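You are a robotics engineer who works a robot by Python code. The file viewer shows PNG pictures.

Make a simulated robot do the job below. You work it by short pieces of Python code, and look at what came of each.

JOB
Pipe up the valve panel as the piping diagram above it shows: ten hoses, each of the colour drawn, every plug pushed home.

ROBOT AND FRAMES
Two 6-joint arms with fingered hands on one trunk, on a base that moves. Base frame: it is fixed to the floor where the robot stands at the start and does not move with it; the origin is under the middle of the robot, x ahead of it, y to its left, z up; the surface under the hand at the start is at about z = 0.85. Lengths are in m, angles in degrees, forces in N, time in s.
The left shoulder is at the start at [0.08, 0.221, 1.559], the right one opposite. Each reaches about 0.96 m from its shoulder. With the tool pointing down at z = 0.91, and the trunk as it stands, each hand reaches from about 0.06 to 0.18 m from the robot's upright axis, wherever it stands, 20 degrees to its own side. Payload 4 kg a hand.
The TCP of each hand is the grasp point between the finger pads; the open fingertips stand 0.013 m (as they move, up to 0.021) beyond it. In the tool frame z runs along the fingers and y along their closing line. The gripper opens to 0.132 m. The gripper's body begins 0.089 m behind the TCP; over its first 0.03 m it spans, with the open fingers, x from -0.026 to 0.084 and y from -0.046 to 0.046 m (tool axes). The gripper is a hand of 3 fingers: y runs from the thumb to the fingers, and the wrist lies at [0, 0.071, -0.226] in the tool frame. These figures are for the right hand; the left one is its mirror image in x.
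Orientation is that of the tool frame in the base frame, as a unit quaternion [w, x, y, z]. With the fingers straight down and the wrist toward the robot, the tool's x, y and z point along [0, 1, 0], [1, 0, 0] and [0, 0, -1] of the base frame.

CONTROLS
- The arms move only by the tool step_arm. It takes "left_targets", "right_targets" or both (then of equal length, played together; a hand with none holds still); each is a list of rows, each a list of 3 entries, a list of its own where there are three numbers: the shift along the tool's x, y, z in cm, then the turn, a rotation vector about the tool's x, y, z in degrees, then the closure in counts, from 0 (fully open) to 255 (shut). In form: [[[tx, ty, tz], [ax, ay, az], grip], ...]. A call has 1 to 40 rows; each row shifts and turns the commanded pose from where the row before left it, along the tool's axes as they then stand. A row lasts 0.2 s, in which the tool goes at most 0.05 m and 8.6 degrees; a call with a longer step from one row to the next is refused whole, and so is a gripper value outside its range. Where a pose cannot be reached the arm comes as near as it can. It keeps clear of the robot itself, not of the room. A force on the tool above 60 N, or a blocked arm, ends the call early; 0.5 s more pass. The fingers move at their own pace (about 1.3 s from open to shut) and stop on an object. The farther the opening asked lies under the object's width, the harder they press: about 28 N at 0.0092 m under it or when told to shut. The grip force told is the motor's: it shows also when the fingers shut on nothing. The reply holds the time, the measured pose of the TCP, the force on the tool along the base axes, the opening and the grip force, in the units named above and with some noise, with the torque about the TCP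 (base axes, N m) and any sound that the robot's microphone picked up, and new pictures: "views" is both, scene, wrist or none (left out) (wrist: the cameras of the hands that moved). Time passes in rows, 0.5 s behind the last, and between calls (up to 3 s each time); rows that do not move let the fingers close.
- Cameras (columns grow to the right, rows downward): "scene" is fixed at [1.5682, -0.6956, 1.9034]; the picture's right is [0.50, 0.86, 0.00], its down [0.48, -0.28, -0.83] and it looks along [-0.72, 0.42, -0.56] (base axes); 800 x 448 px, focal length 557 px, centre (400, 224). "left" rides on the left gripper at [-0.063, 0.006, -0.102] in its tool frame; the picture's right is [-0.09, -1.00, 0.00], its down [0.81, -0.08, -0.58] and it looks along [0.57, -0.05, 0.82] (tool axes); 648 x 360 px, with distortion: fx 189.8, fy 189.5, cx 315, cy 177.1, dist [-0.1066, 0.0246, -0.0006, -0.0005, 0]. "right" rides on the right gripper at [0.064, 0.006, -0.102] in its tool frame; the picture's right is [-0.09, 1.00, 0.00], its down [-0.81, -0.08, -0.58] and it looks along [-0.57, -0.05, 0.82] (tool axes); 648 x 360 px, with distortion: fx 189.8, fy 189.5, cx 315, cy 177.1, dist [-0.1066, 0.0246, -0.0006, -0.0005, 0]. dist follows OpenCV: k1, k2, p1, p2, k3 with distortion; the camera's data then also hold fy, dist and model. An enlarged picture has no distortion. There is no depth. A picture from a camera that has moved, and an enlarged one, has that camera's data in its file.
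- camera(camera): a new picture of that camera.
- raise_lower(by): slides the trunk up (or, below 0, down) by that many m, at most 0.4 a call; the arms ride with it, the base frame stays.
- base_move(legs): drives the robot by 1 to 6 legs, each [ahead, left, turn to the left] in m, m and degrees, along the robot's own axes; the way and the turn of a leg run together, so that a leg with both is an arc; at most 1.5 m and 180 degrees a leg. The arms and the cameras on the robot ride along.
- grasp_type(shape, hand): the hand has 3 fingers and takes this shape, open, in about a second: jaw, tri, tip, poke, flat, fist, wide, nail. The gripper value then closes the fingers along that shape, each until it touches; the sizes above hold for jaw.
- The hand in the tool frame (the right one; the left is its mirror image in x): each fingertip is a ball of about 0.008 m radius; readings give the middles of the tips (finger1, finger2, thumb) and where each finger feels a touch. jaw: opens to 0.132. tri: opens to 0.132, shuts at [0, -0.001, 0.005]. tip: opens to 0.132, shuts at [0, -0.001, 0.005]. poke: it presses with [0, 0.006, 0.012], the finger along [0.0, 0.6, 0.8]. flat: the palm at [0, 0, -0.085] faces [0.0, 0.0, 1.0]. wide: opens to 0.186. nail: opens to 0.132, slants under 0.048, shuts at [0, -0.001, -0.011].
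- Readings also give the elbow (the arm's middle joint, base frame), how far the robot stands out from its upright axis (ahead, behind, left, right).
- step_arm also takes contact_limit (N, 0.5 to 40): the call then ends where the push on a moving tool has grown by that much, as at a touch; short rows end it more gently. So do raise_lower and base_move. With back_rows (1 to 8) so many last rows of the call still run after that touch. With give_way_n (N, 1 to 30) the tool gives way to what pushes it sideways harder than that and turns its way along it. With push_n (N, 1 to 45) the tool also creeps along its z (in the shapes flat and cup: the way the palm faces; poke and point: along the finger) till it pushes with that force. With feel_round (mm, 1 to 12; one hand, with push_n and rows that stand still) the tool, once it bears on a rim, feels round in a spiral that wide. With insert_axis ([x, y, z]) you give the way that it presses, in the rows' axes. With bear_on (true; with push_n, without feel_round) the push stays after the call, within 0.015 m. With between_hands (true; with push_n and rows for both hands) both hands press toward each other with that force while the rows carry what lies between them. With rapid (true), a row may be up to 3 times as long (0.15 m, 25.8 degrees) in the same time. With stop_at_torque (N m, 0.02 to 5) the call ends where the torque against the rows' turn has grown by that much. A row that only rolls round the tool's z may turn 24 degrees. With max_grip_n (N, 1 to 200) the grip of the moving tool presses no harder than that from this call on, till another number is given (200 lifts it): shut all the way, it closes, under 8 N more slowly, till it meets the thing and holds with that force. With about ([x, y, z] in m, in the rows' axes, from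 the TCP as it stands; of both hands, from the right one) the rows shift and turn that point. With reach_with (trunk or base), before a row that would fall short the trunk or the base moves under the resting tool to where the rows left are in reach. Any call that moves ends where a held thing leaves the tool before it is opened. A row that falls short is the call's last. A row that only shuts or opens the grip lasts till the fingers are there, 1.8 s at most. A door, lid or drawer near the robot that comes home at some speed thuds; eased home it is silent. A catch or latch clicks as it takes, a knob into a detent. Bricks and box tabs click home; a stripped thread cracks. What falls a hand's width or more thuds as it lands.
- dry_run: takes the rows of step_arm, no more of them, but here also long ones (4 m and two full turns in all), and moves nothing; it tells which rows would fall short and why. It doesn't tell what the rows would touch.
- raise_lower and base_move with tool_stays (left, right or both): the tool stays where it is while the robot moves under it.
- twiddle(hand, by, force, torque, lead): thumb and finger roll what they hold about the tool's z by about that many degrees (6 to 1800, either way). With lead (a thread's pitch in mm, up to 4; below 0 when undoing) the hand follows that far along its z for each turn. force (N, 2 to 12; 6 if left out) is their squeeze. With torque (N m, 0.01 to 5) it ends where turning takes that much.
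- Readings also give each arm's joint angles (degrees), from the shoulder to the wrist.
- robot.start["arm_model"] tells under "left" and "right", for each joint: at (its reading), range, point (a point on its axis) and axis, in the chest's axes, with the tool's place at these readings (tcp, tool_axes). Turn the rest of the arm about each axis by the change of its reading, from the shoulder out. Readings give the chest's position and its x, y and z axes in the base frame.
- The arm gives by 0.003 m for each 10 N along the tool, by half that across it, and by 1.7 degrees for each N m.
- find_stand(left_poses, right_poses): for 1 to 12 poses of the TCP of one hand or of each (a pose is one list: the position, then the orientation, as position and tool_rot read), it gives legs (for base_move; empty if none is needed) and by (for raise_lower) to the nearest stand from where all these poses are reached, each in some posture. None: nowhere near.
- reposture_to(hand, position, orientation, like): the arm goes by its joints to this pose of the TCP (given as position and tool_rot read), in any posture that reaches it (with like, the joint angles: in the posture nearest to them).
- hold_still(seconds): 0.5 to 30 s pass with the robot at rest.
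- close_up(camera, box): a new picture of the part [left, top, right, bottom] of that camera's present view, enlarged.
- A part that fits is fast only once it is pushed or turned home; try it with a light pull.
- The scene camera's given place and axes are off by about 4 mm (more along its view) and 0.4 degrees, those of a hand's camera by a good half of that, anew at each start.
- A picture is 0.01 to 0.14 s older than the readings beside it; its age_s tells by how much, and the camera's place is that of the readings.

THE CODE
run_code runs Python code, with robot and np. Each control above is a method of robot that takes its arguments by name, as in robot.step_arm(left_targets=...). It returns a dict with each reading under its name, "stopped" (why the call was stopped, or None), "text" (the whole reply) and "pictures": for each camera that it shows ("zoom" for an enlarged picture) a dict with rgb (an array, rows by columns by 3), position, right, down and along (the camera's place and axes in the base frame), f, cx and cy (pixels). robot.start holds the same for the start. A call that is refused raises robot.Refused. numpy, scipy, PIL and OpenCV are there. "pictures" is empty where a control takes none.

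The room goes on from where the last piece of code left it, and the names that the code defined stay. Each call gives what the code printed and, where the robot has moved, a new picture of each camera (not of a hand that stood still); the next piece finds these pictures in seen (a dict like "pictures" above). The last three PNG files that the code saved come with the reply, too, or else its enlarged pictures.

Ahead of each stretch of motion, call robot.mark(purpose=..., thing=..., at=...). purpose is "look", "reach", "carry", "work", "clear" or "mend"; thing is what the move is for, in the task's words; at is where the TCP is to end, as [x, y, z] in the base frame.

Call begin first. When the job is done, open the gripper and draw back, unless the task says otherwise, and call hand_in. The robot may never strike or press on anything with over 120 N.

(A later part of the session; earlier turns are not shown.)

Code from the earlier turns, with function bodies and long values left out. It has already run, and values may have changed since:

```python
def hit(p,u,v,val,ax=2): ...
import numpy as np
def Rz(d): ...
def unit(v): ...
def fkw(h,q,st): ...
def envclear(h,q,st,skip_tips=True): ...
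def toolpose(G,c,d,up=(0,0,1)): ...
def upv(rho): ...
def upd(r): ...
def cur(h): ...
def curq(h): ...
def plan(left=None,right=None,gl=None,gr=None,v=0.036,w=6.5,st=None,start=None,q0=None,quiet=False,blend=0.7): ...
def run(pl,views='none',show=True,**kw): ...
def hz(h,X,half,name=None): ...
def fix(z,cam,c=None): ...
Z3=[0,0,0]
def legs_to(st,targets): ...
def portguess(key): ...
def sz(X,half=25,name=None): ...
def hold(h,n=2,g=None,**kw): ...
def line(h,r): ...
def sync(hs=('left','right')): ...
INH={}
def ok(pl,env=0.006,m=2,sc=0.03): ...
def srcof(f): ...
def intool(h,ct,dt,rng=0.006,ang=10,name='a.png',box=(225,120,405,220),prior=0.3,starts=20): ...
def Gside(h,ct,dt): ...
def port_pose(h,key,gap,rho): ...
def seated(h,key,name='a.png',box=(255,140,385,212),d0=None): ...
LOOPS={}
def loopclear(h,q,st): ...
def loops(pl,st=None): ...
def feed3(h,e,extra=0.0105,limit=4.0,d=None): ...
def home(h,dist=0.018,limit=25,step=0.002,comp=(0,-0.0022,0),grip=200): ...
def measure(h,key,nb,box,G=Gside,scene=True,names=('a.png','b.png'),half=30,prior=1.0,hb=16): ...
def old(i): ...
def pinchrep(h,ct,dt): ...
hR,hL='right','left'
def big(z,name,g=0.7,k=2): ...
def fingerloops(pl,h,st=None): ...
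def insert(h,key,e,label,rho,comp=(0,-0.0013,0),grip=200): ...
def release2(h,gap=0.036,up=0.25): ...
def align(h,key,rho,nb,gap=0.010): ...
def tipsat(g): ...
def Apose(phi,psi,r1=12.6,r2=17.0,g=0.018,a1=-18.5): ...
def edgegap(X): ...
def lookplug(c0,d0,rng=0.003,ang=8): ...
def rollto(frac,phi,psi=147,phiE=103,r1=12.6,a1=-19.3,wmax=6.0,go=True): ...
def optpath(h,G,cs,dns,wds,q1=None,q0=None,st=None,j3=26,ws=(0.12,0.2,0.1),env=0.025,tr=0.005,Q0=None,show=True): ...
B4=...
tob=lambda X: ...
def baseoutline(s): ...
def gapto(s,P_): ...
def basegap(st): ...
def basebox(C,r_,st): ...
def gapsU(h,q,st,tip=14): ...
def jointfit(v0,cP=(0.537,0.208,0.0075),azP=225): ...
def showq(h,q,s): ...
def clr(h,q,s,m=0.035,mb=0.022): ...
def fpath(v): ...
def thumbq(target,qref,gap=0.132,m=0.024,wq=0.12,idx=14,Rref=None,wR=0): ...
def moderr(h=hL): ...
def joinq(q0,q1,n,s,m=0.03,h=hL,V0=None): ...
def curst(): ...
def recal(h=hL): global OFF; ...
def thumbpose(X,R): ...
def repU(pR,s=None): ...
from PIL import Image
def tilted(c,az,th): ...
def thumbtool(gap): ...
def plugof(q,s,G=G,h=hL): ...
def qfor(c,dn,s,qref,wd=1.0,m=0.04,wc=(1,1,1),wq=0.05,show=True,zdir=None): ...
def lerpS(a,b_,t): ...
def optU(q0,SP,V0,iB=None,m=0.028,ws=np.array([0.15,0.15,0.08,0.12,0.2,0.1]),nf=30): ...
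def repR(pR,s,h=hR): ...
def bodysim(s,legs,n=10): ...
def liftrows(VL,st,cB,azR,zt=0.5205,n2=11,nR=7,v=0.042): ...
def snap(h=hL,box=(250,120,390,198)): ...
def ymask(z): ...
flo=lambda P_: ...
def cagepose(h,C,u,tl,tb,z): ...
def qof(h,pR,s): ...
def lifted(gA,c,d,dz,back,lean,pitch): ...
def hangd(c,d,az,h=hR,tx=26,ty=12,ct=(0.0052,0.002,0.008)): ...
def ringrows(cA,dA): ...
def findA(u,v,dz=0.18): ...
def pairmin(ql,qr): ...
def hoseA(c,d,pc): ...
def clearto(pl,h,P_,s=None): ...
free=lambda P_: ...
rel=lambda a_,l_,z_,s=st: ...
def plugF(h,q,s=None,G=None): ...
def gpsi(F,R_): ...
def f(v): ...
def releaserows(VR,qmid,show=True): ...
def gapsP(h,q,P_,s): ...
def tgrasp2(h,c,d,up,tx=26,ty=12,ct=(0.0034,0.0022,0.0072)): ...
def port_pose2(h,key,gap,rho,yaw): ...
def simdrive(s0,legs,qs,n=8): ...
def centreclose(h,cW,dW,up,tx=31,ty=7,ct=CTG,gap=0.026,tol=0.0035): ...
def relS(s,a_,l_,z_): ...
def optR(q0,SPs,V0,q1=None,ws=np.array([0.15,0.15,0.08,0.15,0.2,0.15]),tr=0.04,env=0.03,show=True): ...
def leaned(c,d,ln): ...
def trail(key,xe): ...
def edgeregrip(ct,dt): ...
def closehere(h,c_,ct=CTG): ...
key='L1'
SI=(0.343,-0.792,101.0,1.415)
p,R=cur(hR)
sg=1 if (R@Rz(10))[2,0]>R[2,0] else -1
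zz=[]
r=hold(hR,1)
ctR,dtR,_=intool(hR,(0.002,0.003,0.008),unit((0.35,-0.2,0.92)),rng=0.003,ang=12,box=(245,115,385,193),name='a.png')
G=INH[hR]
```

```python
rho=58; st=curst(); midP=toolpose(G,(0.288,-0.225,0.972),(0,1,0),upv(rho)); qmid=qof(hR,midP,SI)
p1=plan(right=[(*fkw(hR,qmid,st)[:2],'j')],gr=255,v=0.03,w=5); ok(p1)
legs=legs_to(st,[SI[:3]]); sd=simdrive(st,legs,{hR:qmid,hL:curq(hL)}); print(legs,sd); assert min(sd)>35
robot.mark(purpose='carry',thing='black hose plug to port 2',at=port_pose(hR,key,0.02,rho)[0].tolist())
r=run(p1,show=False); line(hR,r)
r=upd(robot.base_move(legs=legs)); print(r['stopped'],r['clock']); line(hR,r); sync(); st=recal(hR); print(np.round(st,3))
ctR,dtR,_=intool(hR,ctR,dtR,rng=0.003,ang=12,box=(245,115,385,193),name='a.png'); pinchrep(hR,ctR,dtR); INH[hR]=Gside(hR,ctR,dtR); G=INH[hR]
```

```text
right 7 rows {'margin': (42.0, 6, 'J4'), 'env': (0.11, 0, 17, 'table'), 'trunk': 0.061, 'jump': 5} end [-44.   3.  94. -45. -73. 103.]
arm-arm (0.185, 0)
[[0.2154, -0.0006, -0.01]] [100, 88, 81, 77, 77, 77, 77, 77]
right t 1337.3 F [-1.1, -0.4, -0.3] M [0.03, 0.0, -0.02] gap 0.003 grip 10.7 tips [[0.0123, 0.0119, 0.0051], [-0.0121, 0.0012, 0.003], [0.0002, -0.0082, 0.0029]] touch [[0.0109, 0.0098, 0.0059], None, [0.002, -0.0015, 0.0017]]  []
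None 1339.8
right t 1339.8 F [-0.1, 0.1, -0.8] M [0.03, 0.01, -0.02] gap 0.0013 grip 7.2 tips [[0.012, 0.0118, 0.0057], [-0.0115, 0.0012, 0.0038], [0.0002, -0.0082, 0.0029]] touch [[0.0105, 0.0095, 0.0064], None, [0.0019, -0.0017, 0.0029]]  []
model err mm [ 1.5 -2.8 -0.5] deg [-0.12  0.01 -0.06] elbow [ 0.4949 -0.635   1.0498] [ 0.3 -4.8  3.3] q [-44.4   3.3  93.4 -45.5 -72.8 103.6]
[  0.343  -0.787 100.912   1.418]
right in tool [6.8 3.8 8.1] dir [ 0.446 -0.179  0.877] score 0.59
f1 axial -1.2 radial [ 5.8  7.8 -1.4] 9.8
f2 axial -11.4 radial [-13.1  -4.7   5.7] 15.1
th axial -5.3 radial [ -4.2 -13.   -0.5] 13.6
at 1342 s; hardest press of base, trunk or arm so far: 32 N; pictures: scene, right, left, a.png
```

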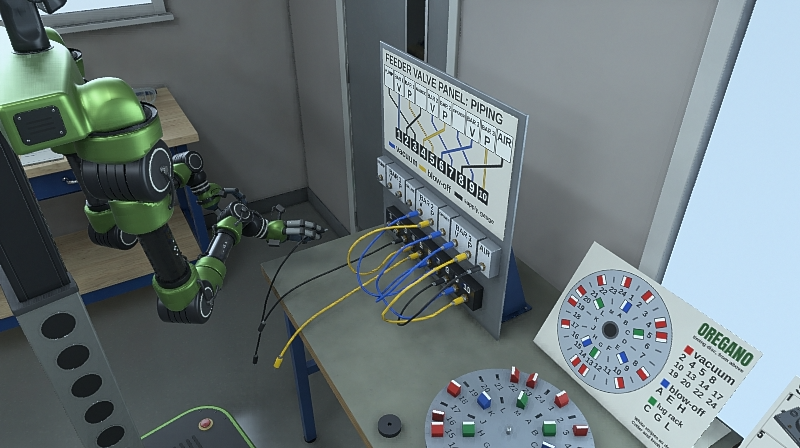

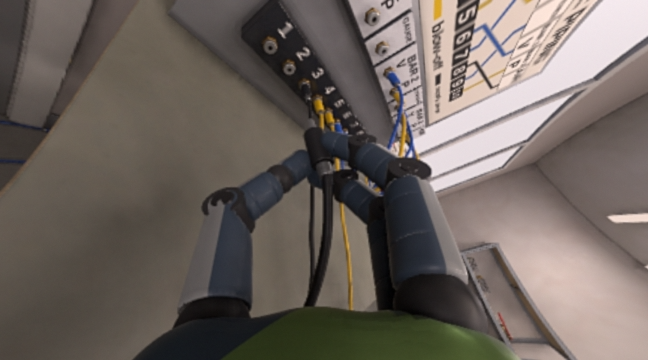

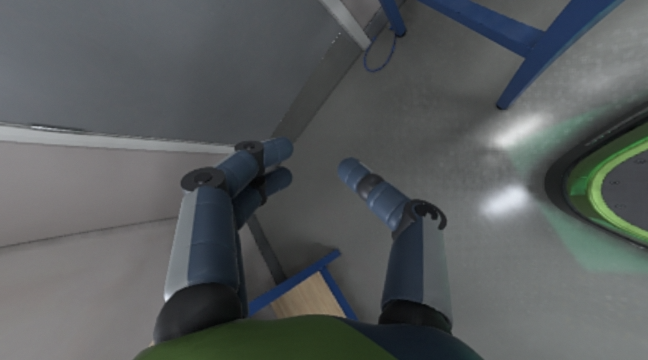

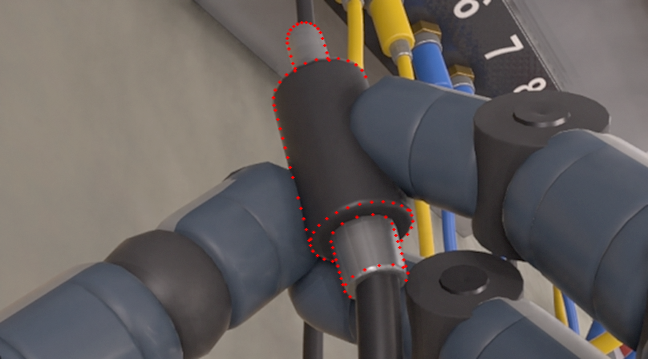

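```python
W=[(*toolpose(INH[hR],c,(0,1,0),upv(rho)),'l') for c in ((0.306,-0.15,0.955),(0.32,-0.095,0.943),(0.345,-0.066,0.937))]+[(*port_pose(hR,key,0.019,rho),'l')]
pl=plan(right=W,gr=255,v=0.024,w=5,blend=1.2); loops(pl); ok(pl)
r=run(pl,show=False); line(hR,r); sync((hR,))
e,e2=measure(hR,key,['L0'],(240,95,400,192))
```

```text
right 10 rows {'margin': (43.0, 0, 'J4'), 'env': (0.036, 9, 18, 'table'), 'trunk': 0.062, 'jump': 3} end [-23.  16.  70. -42. -49.  94.]
arm-arm (0.193, 0)
right loops (0.016, 'L2', 0, 2) row 9 [108, 101, 92, 81, 71, 59, 46, 31, 19, 16]
right t 1348.1 F [0.3, -0.3, -0.4] M [-0.01, 0.05, 0.01] gap 0.0013 grip 7.0 tips [[0.012, 0.0118, 0.0057], [-0.0115, 0.0012, 0.0038], [0.0002, -0.0082, 0.0029]] touch [[0.0104, 0.0099, 0.0063], None, [0.002, -0.0013, 0.0034]]  []
[('L1', [-0.4, 0.1], np.float64(0.84)), ('L0', [-0.5, 0.1], np.float64(0.78))]
right panel shift mm [-0.5 -0.1  0.1] rot mrad [0. 0. 0.] sd [0.8 1.2 0.5] rms 0.0
hand : in tool [6.  3.6 8.8] [ 0.387 -0.184  0.904] 0.5 port [-0.4 -0.1 -0.1] 0.72 hole-tip [-0.2 16.5 -0.3] dir [ 3.2 -2. ]
joint: in tool [6.5 3.7 7.5] [ 0.38  -0.184  0.907] 0.48 scene port 0.71 hole-tip [ 0.6 17.4 -0.6] dir [ 3.6 -2.2]
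at 1351 s; hardest press of base, trunk or arm so far: 32 N; pictures: scene, right, b.png, a.png
```

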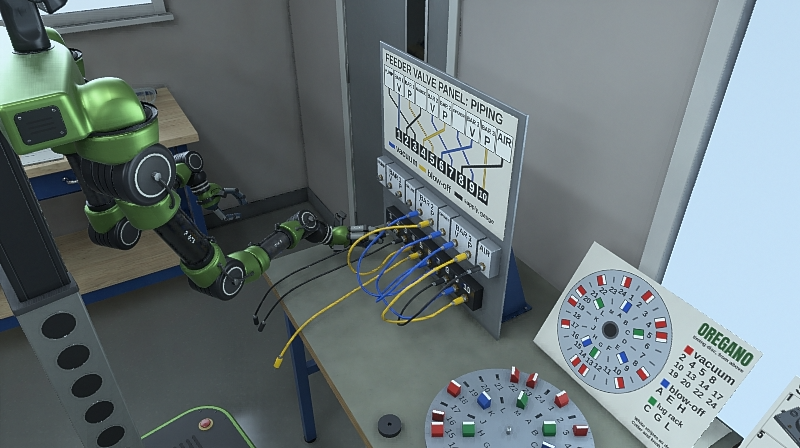

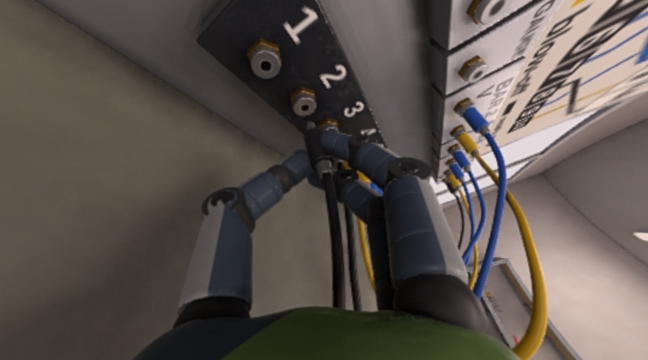

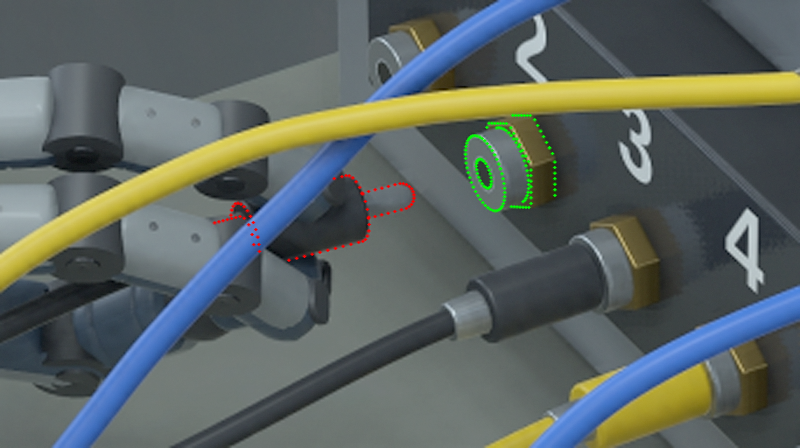

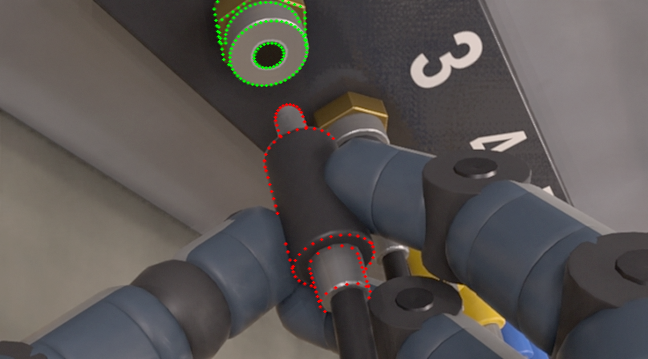

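```python
e,e2=align(hR,key,rho,[],gap=0.009); assert np.abs((e+e2)[[0,2]]/2).max()<0.003 and np.abs(e-e2).max()<0.0025
okk=insert(hR,key,0.35*e+0.65*e2,'black hose plug into port 2',rho,comp=(0,-0.001,0),grip=24); print(okk)
```

```text
right t 1351.8 F [0.3, -0.4, -0.5] M [0.01, 0.0, -0.03] gap 0.0013 grip 7.1 tips [[0.012, 0.0118, 0.0057], [-0.0115, 0.0012, 0.0038], [0.0002, -0.0082, 0.0029]] touch [[0.0105, 0.0102, 0.0063], None, [0.0024, -0.0017, 0.0031]]  []
[('L1', [1.2, 0.2], np.float64(0.83))]
right panel shift mm [ 0.8 -0.5  0.3] rot mrad [ 0. -0. -0.] sd [4.8 6.2 1.8] rms 0.0
hand : in tool [6.2 3.3 8. ] [ 0.326 -0.166  0.931] 0.52 port [ 0.8 -0.5  0.3] 0.8 hole-tip [-1.6 10.5 -0.3] dir [ 3.6 -0.8]
joint: in tool [6.5 3.3 7.6] [ 0.309 -0.163  0.937] 0.47 scene port 0.71 hole-tip [-1.7 10.8 -0.2] dir [ 4.5 -1.1]
right t 1359.2 F [0.3, 0.0, 1.0] M [0.06, -0.02, -0.02] gap 0.0025 grip 13.7 tips [[0.0123, 0.0141, 0.0062], [-0.0128, -0.0001, 0.0035], [0.0004, -0.0068, 0.0025]] touch [[0.0103, 0.0092, 0.006], None, [0.0005, -0.0009, 0.0031]] stopped in row 10 (right hand): the force on the tool changed by as mu []
moved [-2.  17.4 -1.3] stem in about 6.7 rows 10
port [ 0.8  0.  -0.3] 0.83 | gap mm 9.6 tilt deg x,z [ 5.7 -2.4] mouth [-0.1  0.2] score 0.58 in tool [6.4 4.6 6.4]
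NOT pushing
False
at 1359 s; hardest press of base, trunk or arm so far: 32 N; pictures: scene, right, c.png, a.png, b.png
```

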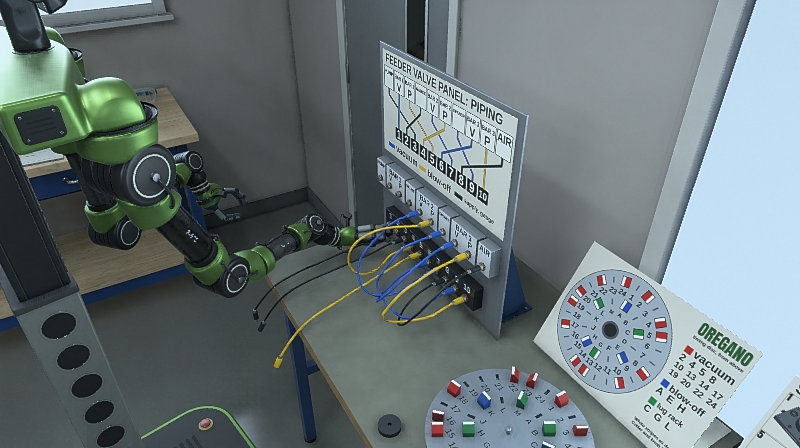

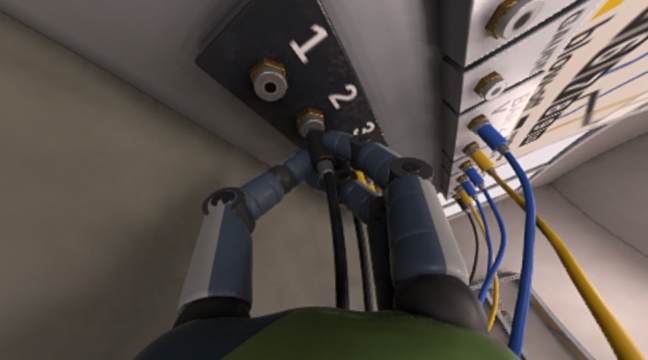

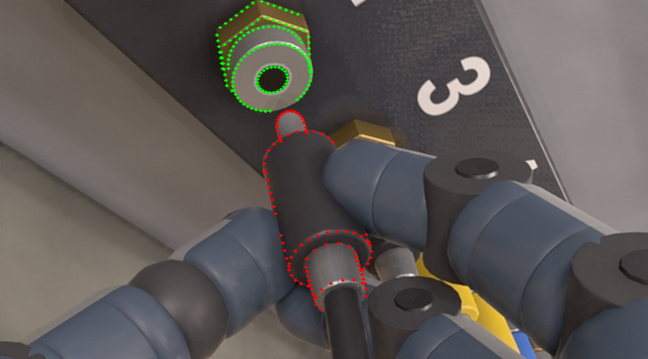

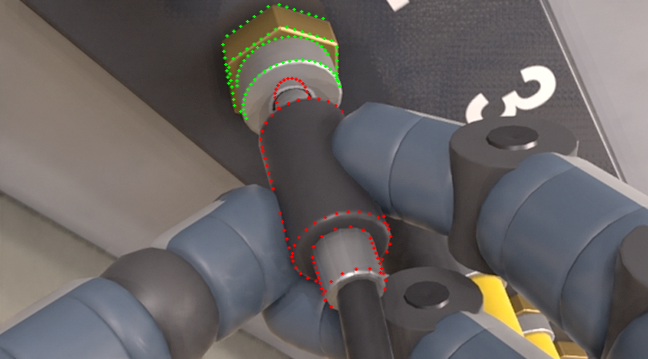

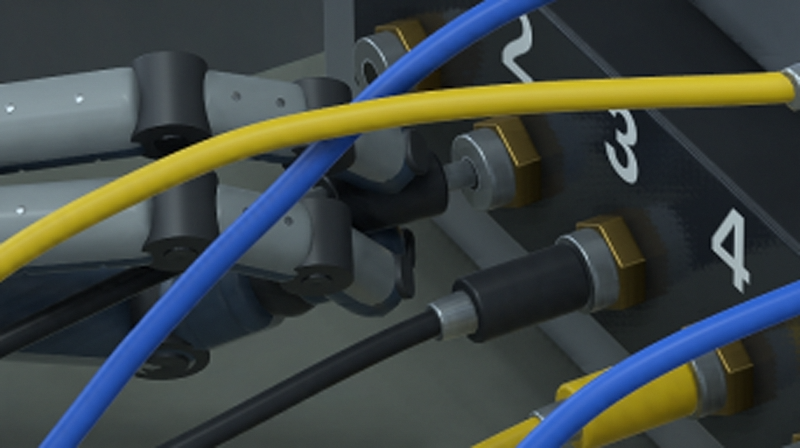

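```python
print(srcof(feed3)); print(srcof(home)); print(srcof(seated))
g_,d_,c_=seated(hR,key,box=(245,108,395,191))
```

```text
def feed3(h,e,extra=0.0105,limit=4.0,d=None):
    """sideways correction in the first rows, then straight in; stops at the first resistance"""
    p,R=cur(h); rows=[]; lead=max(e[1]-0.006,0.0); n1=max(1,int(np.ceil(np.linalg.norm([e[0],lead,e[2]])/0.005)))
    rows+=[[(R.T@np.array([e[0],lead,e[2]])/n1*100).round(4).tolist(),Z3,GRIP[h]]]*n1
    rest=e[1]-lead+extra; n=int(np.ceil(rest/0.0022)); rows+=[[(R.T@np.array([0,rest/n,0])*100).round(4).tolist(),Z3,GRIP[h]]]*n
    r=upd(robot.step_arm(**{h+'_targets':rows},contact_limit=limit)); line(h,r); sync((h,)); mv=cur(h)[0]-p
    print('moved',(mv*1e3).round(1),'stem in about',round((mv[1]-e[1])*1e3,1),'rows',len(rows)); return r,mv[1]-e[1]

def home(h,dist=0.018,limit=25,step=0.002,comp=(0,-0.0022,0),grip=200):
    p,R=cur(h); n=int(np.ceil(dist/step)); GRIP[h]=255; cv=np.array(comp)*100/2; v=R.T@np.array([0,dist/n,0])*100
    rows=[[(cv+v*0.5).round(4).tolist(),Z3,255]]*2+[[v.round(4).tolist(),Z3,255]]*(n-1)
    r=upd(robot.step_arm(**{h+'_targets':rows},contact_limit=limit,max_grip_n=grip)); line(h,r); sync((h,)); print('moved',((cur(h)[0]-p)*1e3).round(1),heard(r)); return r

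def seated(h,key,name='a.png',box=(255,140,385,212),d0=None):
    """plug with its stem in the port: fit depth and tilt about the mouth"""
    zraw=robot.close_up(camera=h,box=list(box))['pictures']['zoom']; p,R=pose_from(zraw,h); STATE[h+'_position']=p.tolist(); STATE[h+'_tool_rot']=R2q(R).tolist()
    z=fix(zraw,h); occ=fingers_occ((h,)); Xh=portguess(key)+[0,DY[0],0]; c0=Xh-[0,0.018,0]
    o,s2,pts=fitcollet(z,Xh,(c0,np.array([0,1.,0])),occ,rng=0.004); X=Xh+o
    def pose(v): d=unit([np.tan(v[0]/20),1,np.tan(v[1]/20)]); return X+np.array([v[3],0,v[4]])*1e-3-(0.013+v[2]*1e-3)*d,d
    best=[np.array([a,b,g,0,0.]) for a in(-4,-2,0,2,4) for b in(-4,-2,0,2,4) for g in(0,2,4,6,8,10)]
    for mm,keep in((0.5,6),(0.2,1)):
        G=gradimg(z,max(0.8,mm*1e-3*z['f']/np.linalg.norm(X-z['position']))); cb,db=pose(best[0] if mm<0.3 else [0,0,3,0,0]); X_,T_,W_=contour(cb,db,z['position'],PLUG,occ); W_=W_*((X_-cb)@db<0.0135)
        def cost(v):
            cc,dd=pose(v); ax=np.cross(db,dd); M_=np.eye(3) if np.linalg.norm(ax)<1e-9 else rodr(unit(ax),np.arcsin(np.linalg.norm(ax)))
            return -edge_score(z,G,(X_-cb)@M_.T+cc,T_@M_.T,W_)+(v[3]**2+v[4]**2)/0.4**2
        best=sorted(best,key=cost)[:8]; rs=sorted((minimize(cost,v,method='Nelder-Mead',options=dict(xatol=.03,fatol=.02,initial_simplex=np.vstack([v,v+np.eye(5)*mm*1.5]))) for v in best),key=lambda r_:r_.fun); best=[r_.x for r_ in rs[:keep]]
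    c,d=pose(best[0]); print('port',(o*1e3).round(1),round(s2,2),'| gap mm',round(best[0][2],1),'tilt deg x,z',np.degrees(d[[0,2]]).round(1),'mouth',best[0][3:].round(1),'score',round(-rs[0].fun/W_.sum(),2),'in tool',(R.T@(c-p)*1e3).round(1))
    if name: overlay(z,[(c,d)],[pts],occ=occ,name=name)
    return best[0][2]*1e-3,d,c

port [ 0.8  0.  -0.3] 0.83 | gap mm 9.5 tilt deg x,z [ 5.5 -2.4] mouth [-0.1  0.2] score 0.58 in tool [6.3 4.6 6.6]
at 1359 s; hardest press of base, trunk or arm so far: 32 N; pictures: a.png
```

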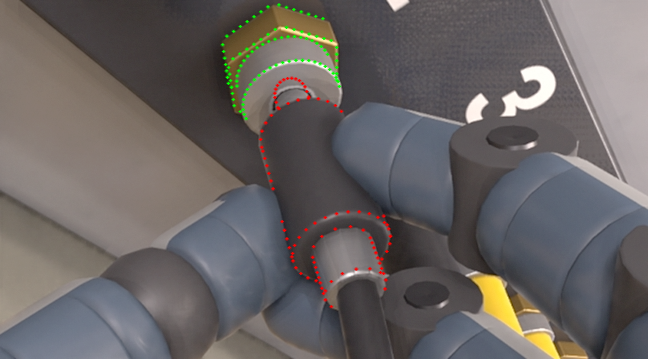

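```python
p,R=cur(hR); sh=np.array([0.0025,0,-0.001])
rows=[[(R.T@(sh/2+[0,0.0003,0])*100).round(4).tolist(),Z3,255]]*2+[[(R.T@np.array([0,0.0015,0])*100).round(4).tolist(),Z3,255]]*3
r=upd(robot.step_arm(right_targets=rows,contact_limit=6)); line(hR,r); sync((hR,)); print(((cur(hR)[0]-p)*1e3).round(1))
g_,d_,c_=seated(hR,key,box=(245,108,395,191)); z=sz(portguess(key)+[0,-0.02,0],16,'b.png')
```

```text
right t 1360.9 F [-1.1, -3.7, 2.7] M [0.1, -0.01, 0.05] gap 0.0029 grip 15.0 tips [[0.0123, 0.0141, 0.0062], [-0.0128, -0.0001, 0.0035], [0.0004, -0.0068, 0.0025]] touch [[0.0106, 0.0106, 0.0056], None, [0.0008, -0.0011, 0.0022]]  []
[3.3 2.3 1.2]
port [2.5 0.  1.2] 0.83 | gap mm 7.5 tilt deg x,z [ 0.9 -1.4] mouth [-0.1  0.2] score 0.56 in tool [5.9 4.6 6.2]
at 1362 s; hardest press of base, trunk or arm so far: 32 N; pictures: scene, a.png, b.png
```

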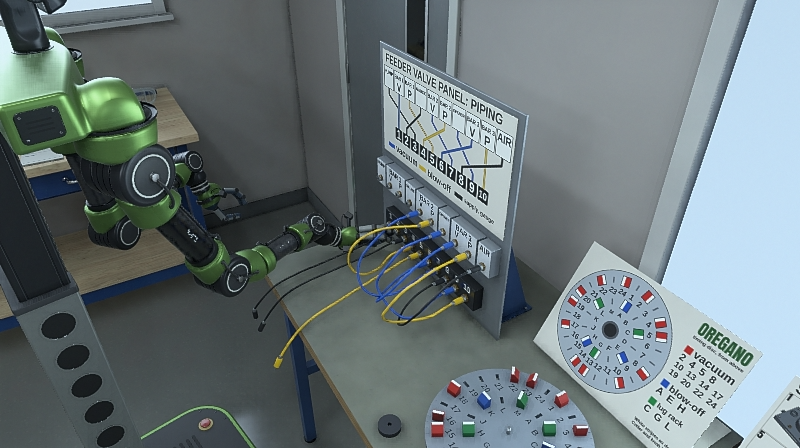

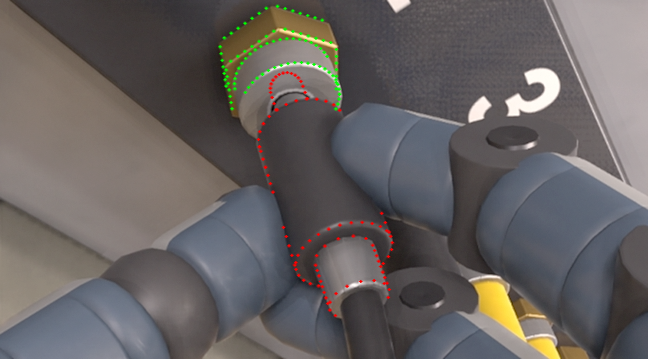

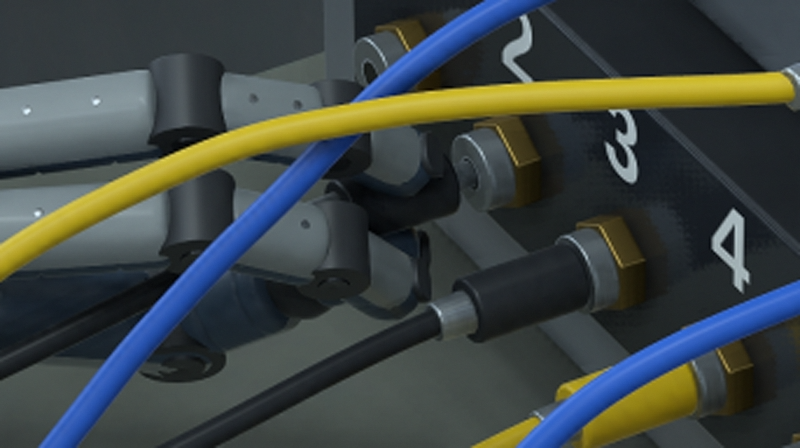

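```python
r=home(hR,dist=0.016,comp=(0.0003,-0.0006,0),grip=24); z=sz(portguess(key)+[0,-0.02,0],16,'b.png')
```

```text
right t 1363.8 F [0.5, -20.0, 2.3] M [0.32, 0.0, 0.03] gap 0.004 grip 24.0 tips [[0.0121, 0.0139, 0.0054], [-0.0119, -0.0009, 0.0022], [-0.0001, -0.0049, 0.0011]] touch [[0.0113, 0.0126, 0.0072], None, [-0.0004, -0.0011, 0.0009]]  ['heard: snap']
moved [-0.8 11.  -3.5] ['heard: snap']
at 1364 s; hardest press of base, trunk or arm so far: 32 N; pictures: scene, right, b.png
```

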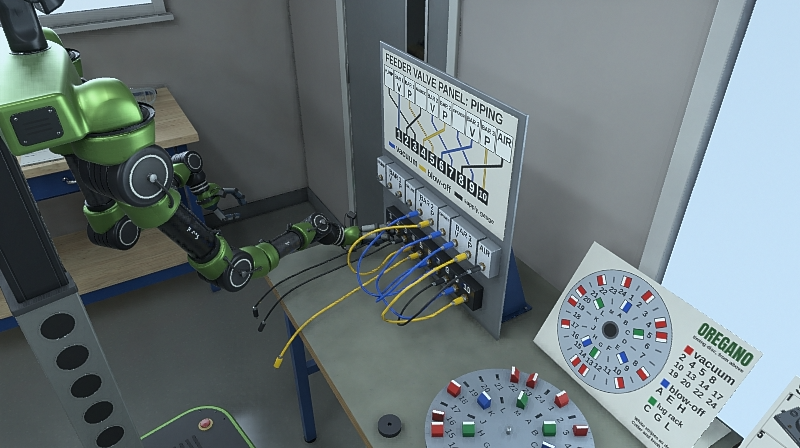

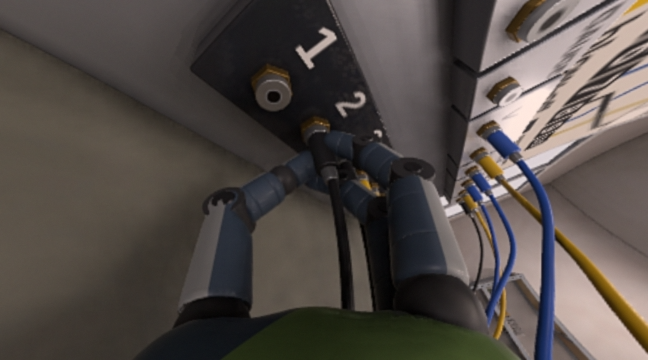

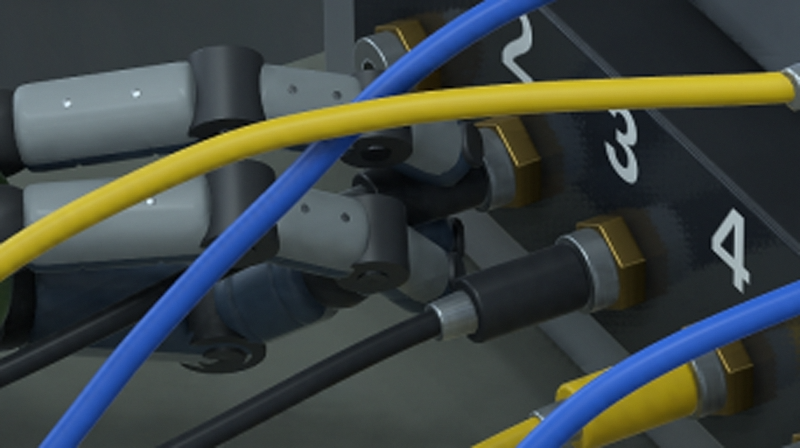

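```python
robot.mark(purpose='clear',thing='black hose plug in port 2',at=[0.26,-0.2,1.0])
release2(hR); st=curst(); p,R=cur(hR); xs=R[:,0]
W=[(p+0.028*xs+[-0.004,-0.016,0],R,'l'),(p+[-0.062,-0.05,0.03],R,'l'),(p+[-0.085,-0.11,0.055],R,'l'),(p+[-0.095,-0.16,0.07],R,'l')]
plR=plan(right=W,v=0.03,w=7,blend=1.2); fingerloops(plR,hR); loops(plR); ok(plR)
r=run(plR,show=False); line(hR,r); sync()
z=sz((0.36,-0.25,0.86),75,'b.png'); z2=sz(portguess(key)+[0,-0.02,0],16,'a.png')
```

```text
right t 1365.0 F [-0.2, 0.7, -0.4] M [-0.01, 0.04, -0.01] gap 0.0385 grip 0.1 tips [[0.0122, 0.0256, 0.0052], [-0.0117, 0.0242, 0.0045], [0.0005, -0.0288, 0.0044]] touch None  []
right 10 rows {'margin': (47.4, 9, 'J4'), 'env': (0.023, 0, 14, 'L1'), 'trunk': 0.081, 'jump': 4} end [-41.   8.  91. -45. -68.  97.]
arm-arm (0.195, 9)
fingers to loops [16, 33, 54, 72, 89, 106, 122, 137, 147, 149]
right loops (0.017, 'L2', 0, 0) row 0 [17, 33, 54, 72, 90, 107, 123, 138, 147, 150]
right t 1367.7 F [-0.4, -0.9, -0.7] M [0.04, 0.01, -0.02] gap 0.0359 grip 0.1 tips [[0.0122, 0.0256, 0.0052], [-0.0119, 0.0244, 0.0047], [-0.0003, -0.0281, 0.005]] touch None  []
at 1368 s; hardest press of base, trunk or arm so far: 32 N; pictures: scene, right, b.png, a.png
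```

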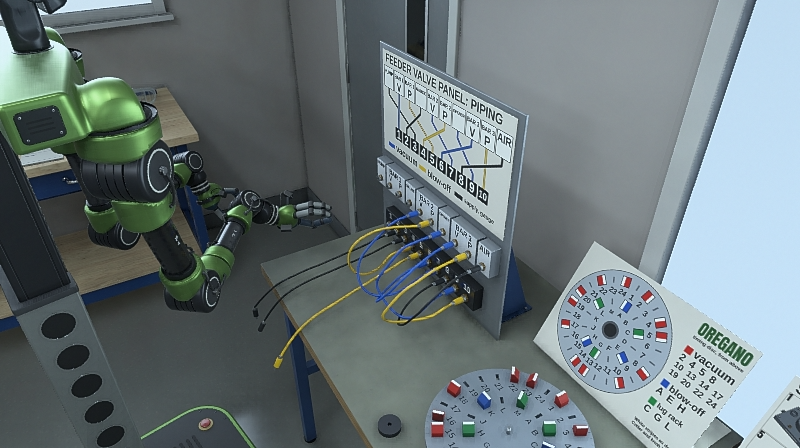

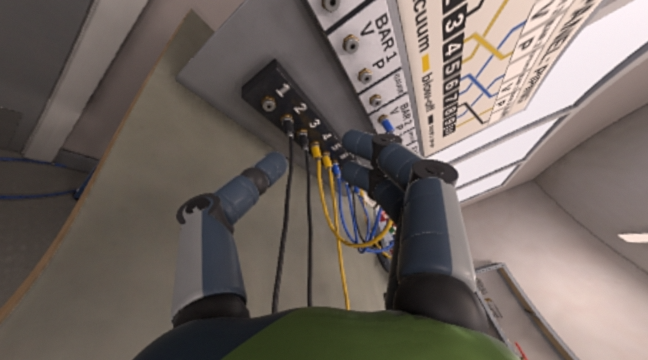

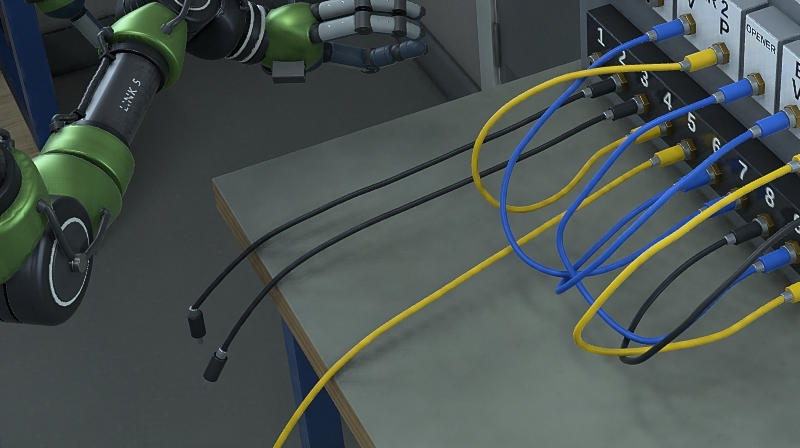

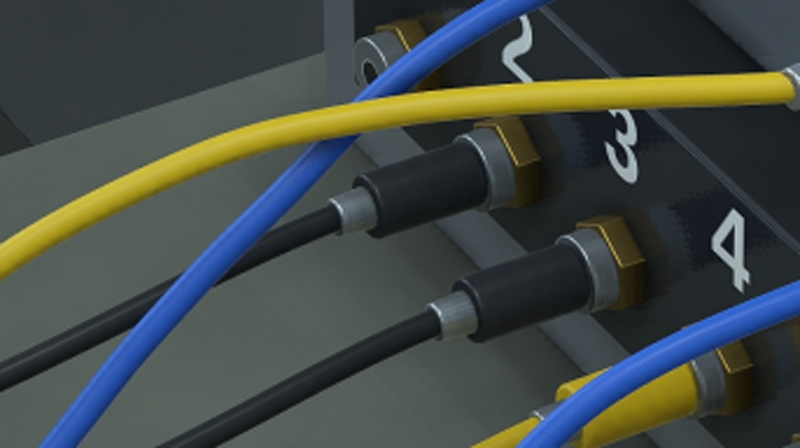

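```python
zb=fix(z,'scene'); ek=hit(zb,250,249,0.853,2); print(ek,hit(zb,197,323,0.76,2)); LOOPS['L1']=trail('L1',ek[0])
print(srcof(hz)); print(B4.round(3).tolist())
zl=robot.close_up(camera=hL,box=[330,0,450,90])['pictures']['zoom']; big(zl,'a.png',0.7,2)
zr=robot.close_up(camera=hR,box=[0,130,140,220])['pictures']['zoom']; big(zr,'b.png',0.7,2)
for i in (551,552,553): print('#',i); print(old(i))
```

```text
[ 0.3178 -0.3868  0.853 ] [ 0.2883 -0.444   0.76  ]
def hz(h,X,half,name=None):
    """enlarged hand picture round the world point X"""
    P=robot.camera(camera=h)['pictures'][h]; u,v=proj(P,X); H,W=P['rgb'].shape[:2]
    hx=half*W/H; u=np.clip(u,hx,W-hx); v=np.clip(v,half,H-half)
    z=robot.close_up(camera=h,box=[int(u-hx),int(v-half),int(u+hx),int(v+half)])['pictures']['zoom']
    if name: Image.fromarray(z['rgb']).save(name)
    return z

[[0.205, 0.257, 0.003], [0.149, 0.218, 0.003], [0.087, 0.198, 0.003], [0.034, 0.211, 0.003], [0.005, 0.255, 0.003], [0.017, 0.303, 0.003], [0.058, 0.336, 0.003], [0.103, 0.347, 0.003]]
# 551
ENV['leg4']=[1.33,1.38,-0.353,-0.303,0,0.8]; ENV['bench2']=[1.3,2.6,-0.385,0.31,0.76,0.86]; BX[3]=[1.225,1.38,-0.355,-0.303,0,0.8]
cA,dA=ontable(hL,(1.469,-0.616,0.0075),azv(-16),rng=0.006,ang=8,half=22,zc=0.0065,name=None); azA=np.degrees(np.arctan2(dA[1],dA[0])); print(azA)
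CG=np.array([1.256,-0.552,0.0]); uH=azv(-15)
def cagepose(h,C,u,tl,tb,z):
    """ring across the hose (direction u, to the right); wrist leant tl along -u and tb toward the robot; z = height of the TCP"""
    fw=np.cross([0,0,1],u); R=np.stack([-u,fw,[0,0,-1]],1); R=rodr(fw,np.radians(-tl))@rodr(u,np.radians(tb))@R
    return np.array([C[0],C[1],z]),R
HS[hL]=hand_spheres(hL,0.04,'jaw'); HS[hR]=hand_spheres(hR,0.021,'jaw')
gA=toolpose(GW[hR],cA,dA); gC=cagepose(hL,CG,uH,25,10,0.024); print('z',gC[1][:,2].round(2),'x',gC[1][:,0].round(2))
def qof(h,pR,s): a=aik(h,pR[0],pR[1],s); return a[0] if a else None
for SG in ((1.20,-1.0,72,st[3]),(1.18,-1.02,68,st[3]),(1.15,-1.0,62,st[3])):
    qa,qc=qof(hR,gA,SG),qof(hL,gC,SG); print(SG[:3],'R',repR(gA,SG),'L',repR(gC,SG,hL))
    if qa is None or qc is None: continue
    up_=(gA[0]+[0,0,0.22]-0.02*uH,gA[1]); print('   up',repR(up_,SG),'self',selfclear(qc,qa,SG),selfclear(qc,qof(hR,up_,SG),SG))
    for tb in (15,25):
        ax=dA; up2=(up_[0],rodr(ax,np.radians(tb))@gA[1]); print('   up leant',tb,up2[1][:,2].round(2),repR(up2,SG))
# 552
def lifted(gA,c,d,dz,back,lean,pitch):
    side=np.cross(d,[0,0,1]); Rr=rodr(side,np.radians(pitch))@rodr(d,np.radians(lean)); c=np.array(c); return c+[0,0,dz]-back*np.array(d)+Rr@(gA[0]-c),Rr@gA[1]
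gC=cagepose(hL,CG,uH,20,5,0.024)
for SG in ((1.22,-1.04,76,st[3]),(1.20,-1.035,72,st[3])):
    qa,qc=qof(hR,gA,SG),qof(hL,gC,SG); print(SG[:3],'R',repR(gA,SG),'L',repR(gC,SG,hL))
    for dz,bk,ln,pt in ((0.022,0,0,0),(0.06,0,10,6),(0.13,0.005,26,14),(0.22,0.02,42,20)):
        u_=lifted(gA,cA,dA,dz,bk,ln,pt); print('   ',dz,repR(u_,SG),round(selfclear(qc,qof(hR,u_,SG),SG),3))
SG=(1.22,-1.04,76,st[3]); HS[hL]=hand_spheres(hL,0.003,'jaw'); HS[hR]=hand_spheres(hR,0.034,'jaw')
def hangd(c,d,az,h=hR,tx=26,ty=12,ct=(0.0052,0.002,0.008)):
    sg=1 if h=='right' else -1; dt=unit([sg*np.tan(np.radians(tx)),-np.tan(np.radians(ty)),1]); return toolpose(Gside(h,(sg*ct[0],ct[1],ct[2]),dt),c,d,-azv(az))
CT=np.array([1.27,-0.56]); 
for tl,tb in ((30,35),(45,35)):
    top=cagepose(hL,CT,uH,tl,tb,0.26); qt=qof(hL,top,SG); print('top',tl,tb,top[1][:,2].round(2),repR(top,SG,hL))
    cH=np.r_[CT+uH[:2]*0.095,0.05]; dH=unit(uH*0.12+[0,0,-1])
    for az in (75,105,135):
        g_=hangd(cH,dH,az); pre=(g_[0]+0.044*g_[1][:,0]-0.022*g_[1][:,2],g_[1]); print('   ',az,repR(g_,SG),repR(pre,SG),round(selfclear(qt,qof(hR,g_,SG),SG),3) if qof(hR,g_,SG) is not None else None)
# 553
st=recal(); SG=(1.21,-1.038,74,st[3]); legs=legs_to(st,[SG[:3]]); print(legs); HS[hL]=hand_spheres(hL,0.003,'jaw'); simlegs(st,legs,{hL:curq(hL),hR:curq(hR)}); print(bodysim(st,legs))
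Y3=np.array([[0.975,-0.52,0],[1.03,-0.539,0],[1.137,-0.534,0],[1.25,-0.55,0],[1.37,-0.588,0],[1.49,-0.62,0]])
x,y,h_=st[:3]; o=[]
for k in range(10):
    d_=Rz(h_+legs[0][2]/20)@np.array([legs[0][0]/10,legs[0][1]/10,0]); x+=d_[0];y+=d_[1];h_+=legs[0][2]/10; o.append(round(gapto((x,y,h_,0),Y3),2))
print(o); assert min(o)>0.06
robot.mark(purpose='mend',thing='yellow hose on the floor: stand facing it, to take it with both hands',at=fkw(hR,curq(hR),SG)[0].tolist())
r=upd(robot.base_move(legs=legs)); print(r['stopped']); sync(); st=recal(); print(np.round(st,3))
at 1368 s; hardest press of base, trunk or arm so far: 32 N; pictures: a.png, b.png
```

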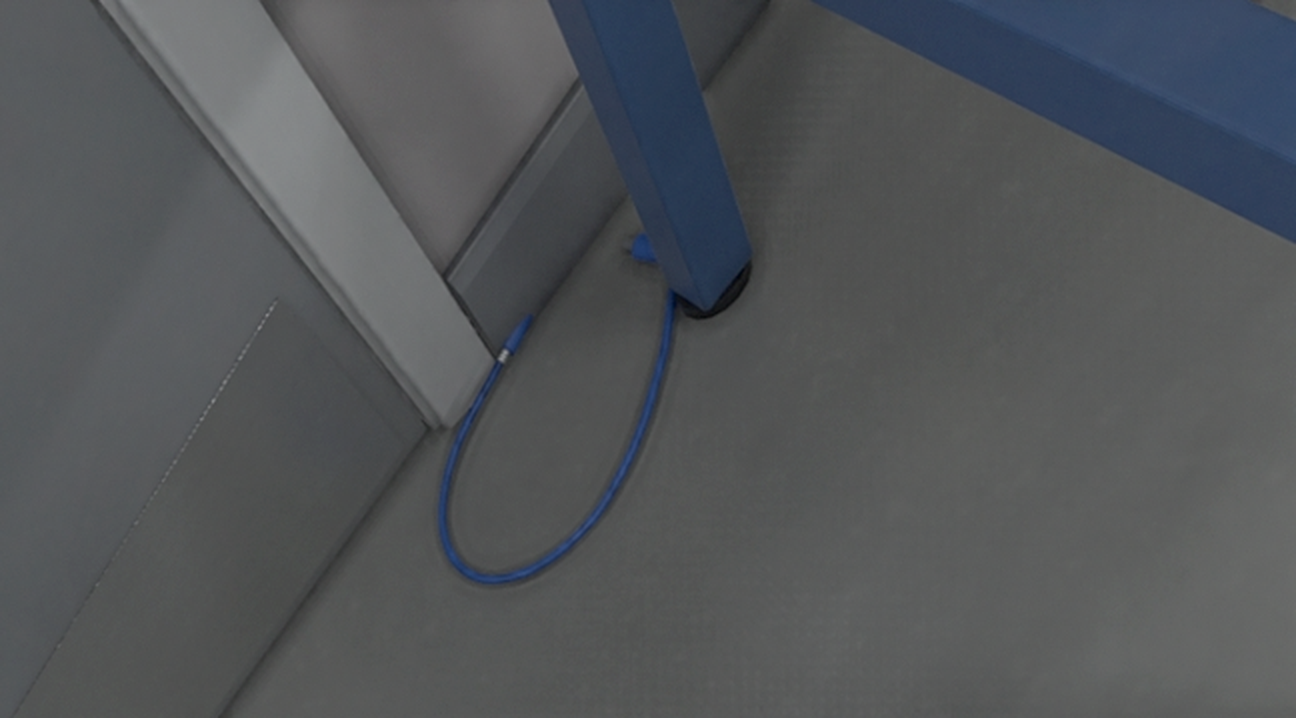

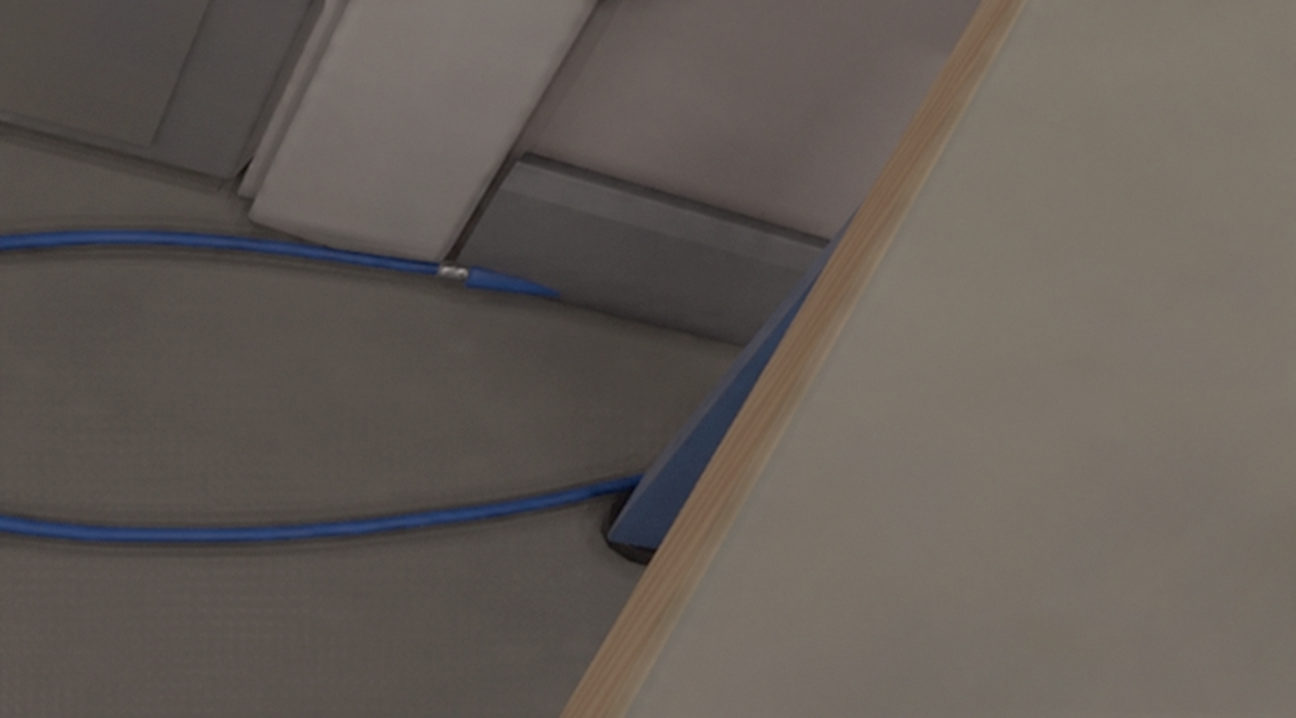

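```python
s=''.join(old(i) for i in range(1,640))
import re
for nm in ('plan','run','ok','aik','stretch','torows','line','findA','snap'):
    ms=[m.start() for m in re.finditer(r'(?m)^def '+nm+r'\(',s)]
    if not ms: print(nm,'none'); continue
    t=s[ms[-1]:]; e=re.search(r'\n(?=[^\s])',t); print(t[:e.start()][:2300]); print()
```

```text
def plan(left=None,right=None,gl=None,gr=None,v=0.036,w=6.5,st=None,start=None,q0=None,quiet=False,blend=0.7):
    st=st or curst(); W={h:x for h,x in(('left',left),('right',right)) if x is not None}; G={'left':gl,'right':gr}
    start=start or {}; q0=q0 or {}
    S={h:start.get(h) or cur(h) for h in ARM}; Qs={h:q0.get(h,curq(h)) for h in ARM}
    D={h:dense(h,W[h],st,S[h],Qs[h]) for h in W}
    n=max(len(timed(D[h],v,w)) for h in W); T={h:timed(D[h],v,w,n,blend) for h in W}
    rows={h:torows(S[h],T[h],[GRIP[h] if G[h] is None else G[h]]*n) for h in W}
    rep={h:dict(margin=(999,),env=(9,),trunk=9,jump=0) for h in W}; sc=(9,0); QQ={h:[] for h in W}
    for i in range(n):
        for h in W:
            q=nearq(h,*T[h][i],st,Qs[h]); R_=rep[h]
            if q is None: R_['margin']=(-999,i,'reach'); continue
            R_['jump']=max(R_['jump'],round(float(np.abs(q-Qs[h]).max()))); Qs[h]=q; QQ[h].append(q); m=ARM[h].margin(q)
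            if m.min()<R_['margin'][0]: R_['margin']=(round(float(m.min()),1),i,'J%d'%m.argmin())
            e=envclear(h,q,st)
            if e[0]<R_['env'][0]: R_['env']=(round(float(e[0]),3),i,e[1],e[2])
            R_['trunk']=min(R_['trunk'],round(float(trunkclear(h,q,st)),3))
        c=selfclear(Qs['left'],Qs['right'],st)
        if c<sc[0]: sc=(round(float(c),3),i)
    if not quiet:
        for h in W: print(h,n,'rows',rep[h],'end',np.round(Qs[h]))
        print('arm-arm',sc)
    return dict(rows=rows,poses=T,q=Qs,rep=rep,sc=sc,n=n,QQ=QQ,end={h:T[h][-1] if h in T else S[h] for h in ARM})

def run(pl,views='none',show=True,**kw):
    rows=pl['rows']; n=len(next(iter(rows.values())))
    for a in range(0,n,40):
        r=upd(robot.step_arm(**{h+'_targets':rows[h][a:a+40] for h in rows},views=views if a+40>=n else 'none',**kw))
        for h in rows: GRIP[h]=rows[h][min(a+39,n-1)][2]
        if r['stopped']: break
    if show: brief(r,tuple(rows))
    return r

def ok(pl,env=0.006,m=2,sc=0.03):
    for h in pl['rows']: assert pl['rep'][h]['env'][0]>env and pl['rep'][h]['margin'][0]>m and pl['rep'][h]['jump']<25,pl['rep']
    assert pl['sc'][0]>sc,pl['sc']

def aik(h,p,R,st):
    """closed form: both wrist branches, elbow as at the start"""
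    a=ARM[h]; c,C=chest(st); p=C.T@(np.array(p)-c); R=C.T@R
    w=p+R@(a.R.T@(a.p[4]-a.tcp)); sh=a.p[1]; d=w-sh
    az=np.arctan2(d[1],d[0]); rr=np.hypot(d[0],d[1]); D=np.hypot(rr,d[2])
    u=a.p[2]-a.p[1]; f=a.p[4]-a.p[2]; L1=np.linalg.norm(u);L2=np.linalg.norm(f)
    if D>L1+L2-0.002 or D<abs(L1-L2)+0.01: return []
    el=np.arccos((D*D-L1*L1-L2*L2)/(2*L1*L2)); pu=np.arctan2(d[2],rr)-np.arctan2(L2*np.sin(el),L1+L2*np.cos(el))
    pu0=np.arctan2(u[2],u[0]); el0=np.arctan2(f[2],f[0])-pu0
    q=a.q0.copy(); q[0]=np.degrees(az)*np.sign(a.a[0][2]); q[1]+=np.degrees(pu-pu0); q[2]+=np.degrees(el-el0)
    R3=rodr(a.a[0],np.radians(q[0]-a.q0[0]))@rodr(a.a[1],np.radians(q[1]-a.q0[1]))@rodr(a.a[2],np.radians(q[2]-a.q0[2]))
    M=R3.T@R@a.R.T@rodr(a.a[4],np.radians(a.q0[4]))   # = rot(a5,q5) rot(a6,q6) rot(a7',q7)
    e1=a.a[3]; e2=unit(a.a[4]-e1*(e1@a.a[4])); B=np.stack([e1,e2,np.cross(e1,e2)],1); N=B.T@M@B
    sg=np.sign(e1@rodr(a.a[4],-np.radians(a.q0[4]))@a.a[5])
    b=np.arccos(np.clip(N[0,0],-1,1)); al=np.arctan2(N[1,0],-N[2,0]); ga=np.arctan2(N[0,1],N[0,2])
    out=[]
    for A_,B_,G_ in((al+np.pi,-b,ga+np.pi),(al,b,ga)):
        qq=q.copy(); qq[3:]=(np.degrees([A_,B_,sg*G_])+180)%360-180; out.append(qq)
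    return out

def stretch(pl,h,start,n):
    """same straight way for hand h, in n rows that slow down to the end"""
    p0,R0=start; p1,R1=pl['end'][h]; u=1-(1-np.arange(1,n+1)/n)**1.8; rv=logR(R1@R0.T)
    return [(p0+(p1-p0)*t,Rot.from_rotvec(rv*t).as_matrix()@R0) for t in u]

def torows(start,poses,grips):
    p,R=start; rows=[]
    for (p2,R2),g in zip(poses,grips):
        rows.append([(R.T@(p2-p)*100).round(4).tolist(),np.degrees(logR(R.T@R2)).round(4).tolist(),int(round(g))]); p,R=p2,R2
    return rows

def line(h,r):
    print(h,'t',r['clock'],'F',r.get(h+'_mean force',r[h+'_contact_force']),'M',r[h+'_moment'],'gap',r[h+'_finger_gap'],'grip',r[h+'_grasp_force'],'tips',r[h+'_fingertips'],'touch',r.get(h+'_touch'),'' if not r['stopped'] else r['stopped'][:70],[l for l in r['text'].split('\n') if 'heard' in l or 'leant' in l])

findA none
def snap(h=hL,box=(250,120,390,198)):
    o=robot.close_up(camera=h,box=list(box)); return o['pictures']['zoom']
at 1368 s; hardest press of base, trunk or arm so far: 32 N; pictures: none, as the robot has not moved
```

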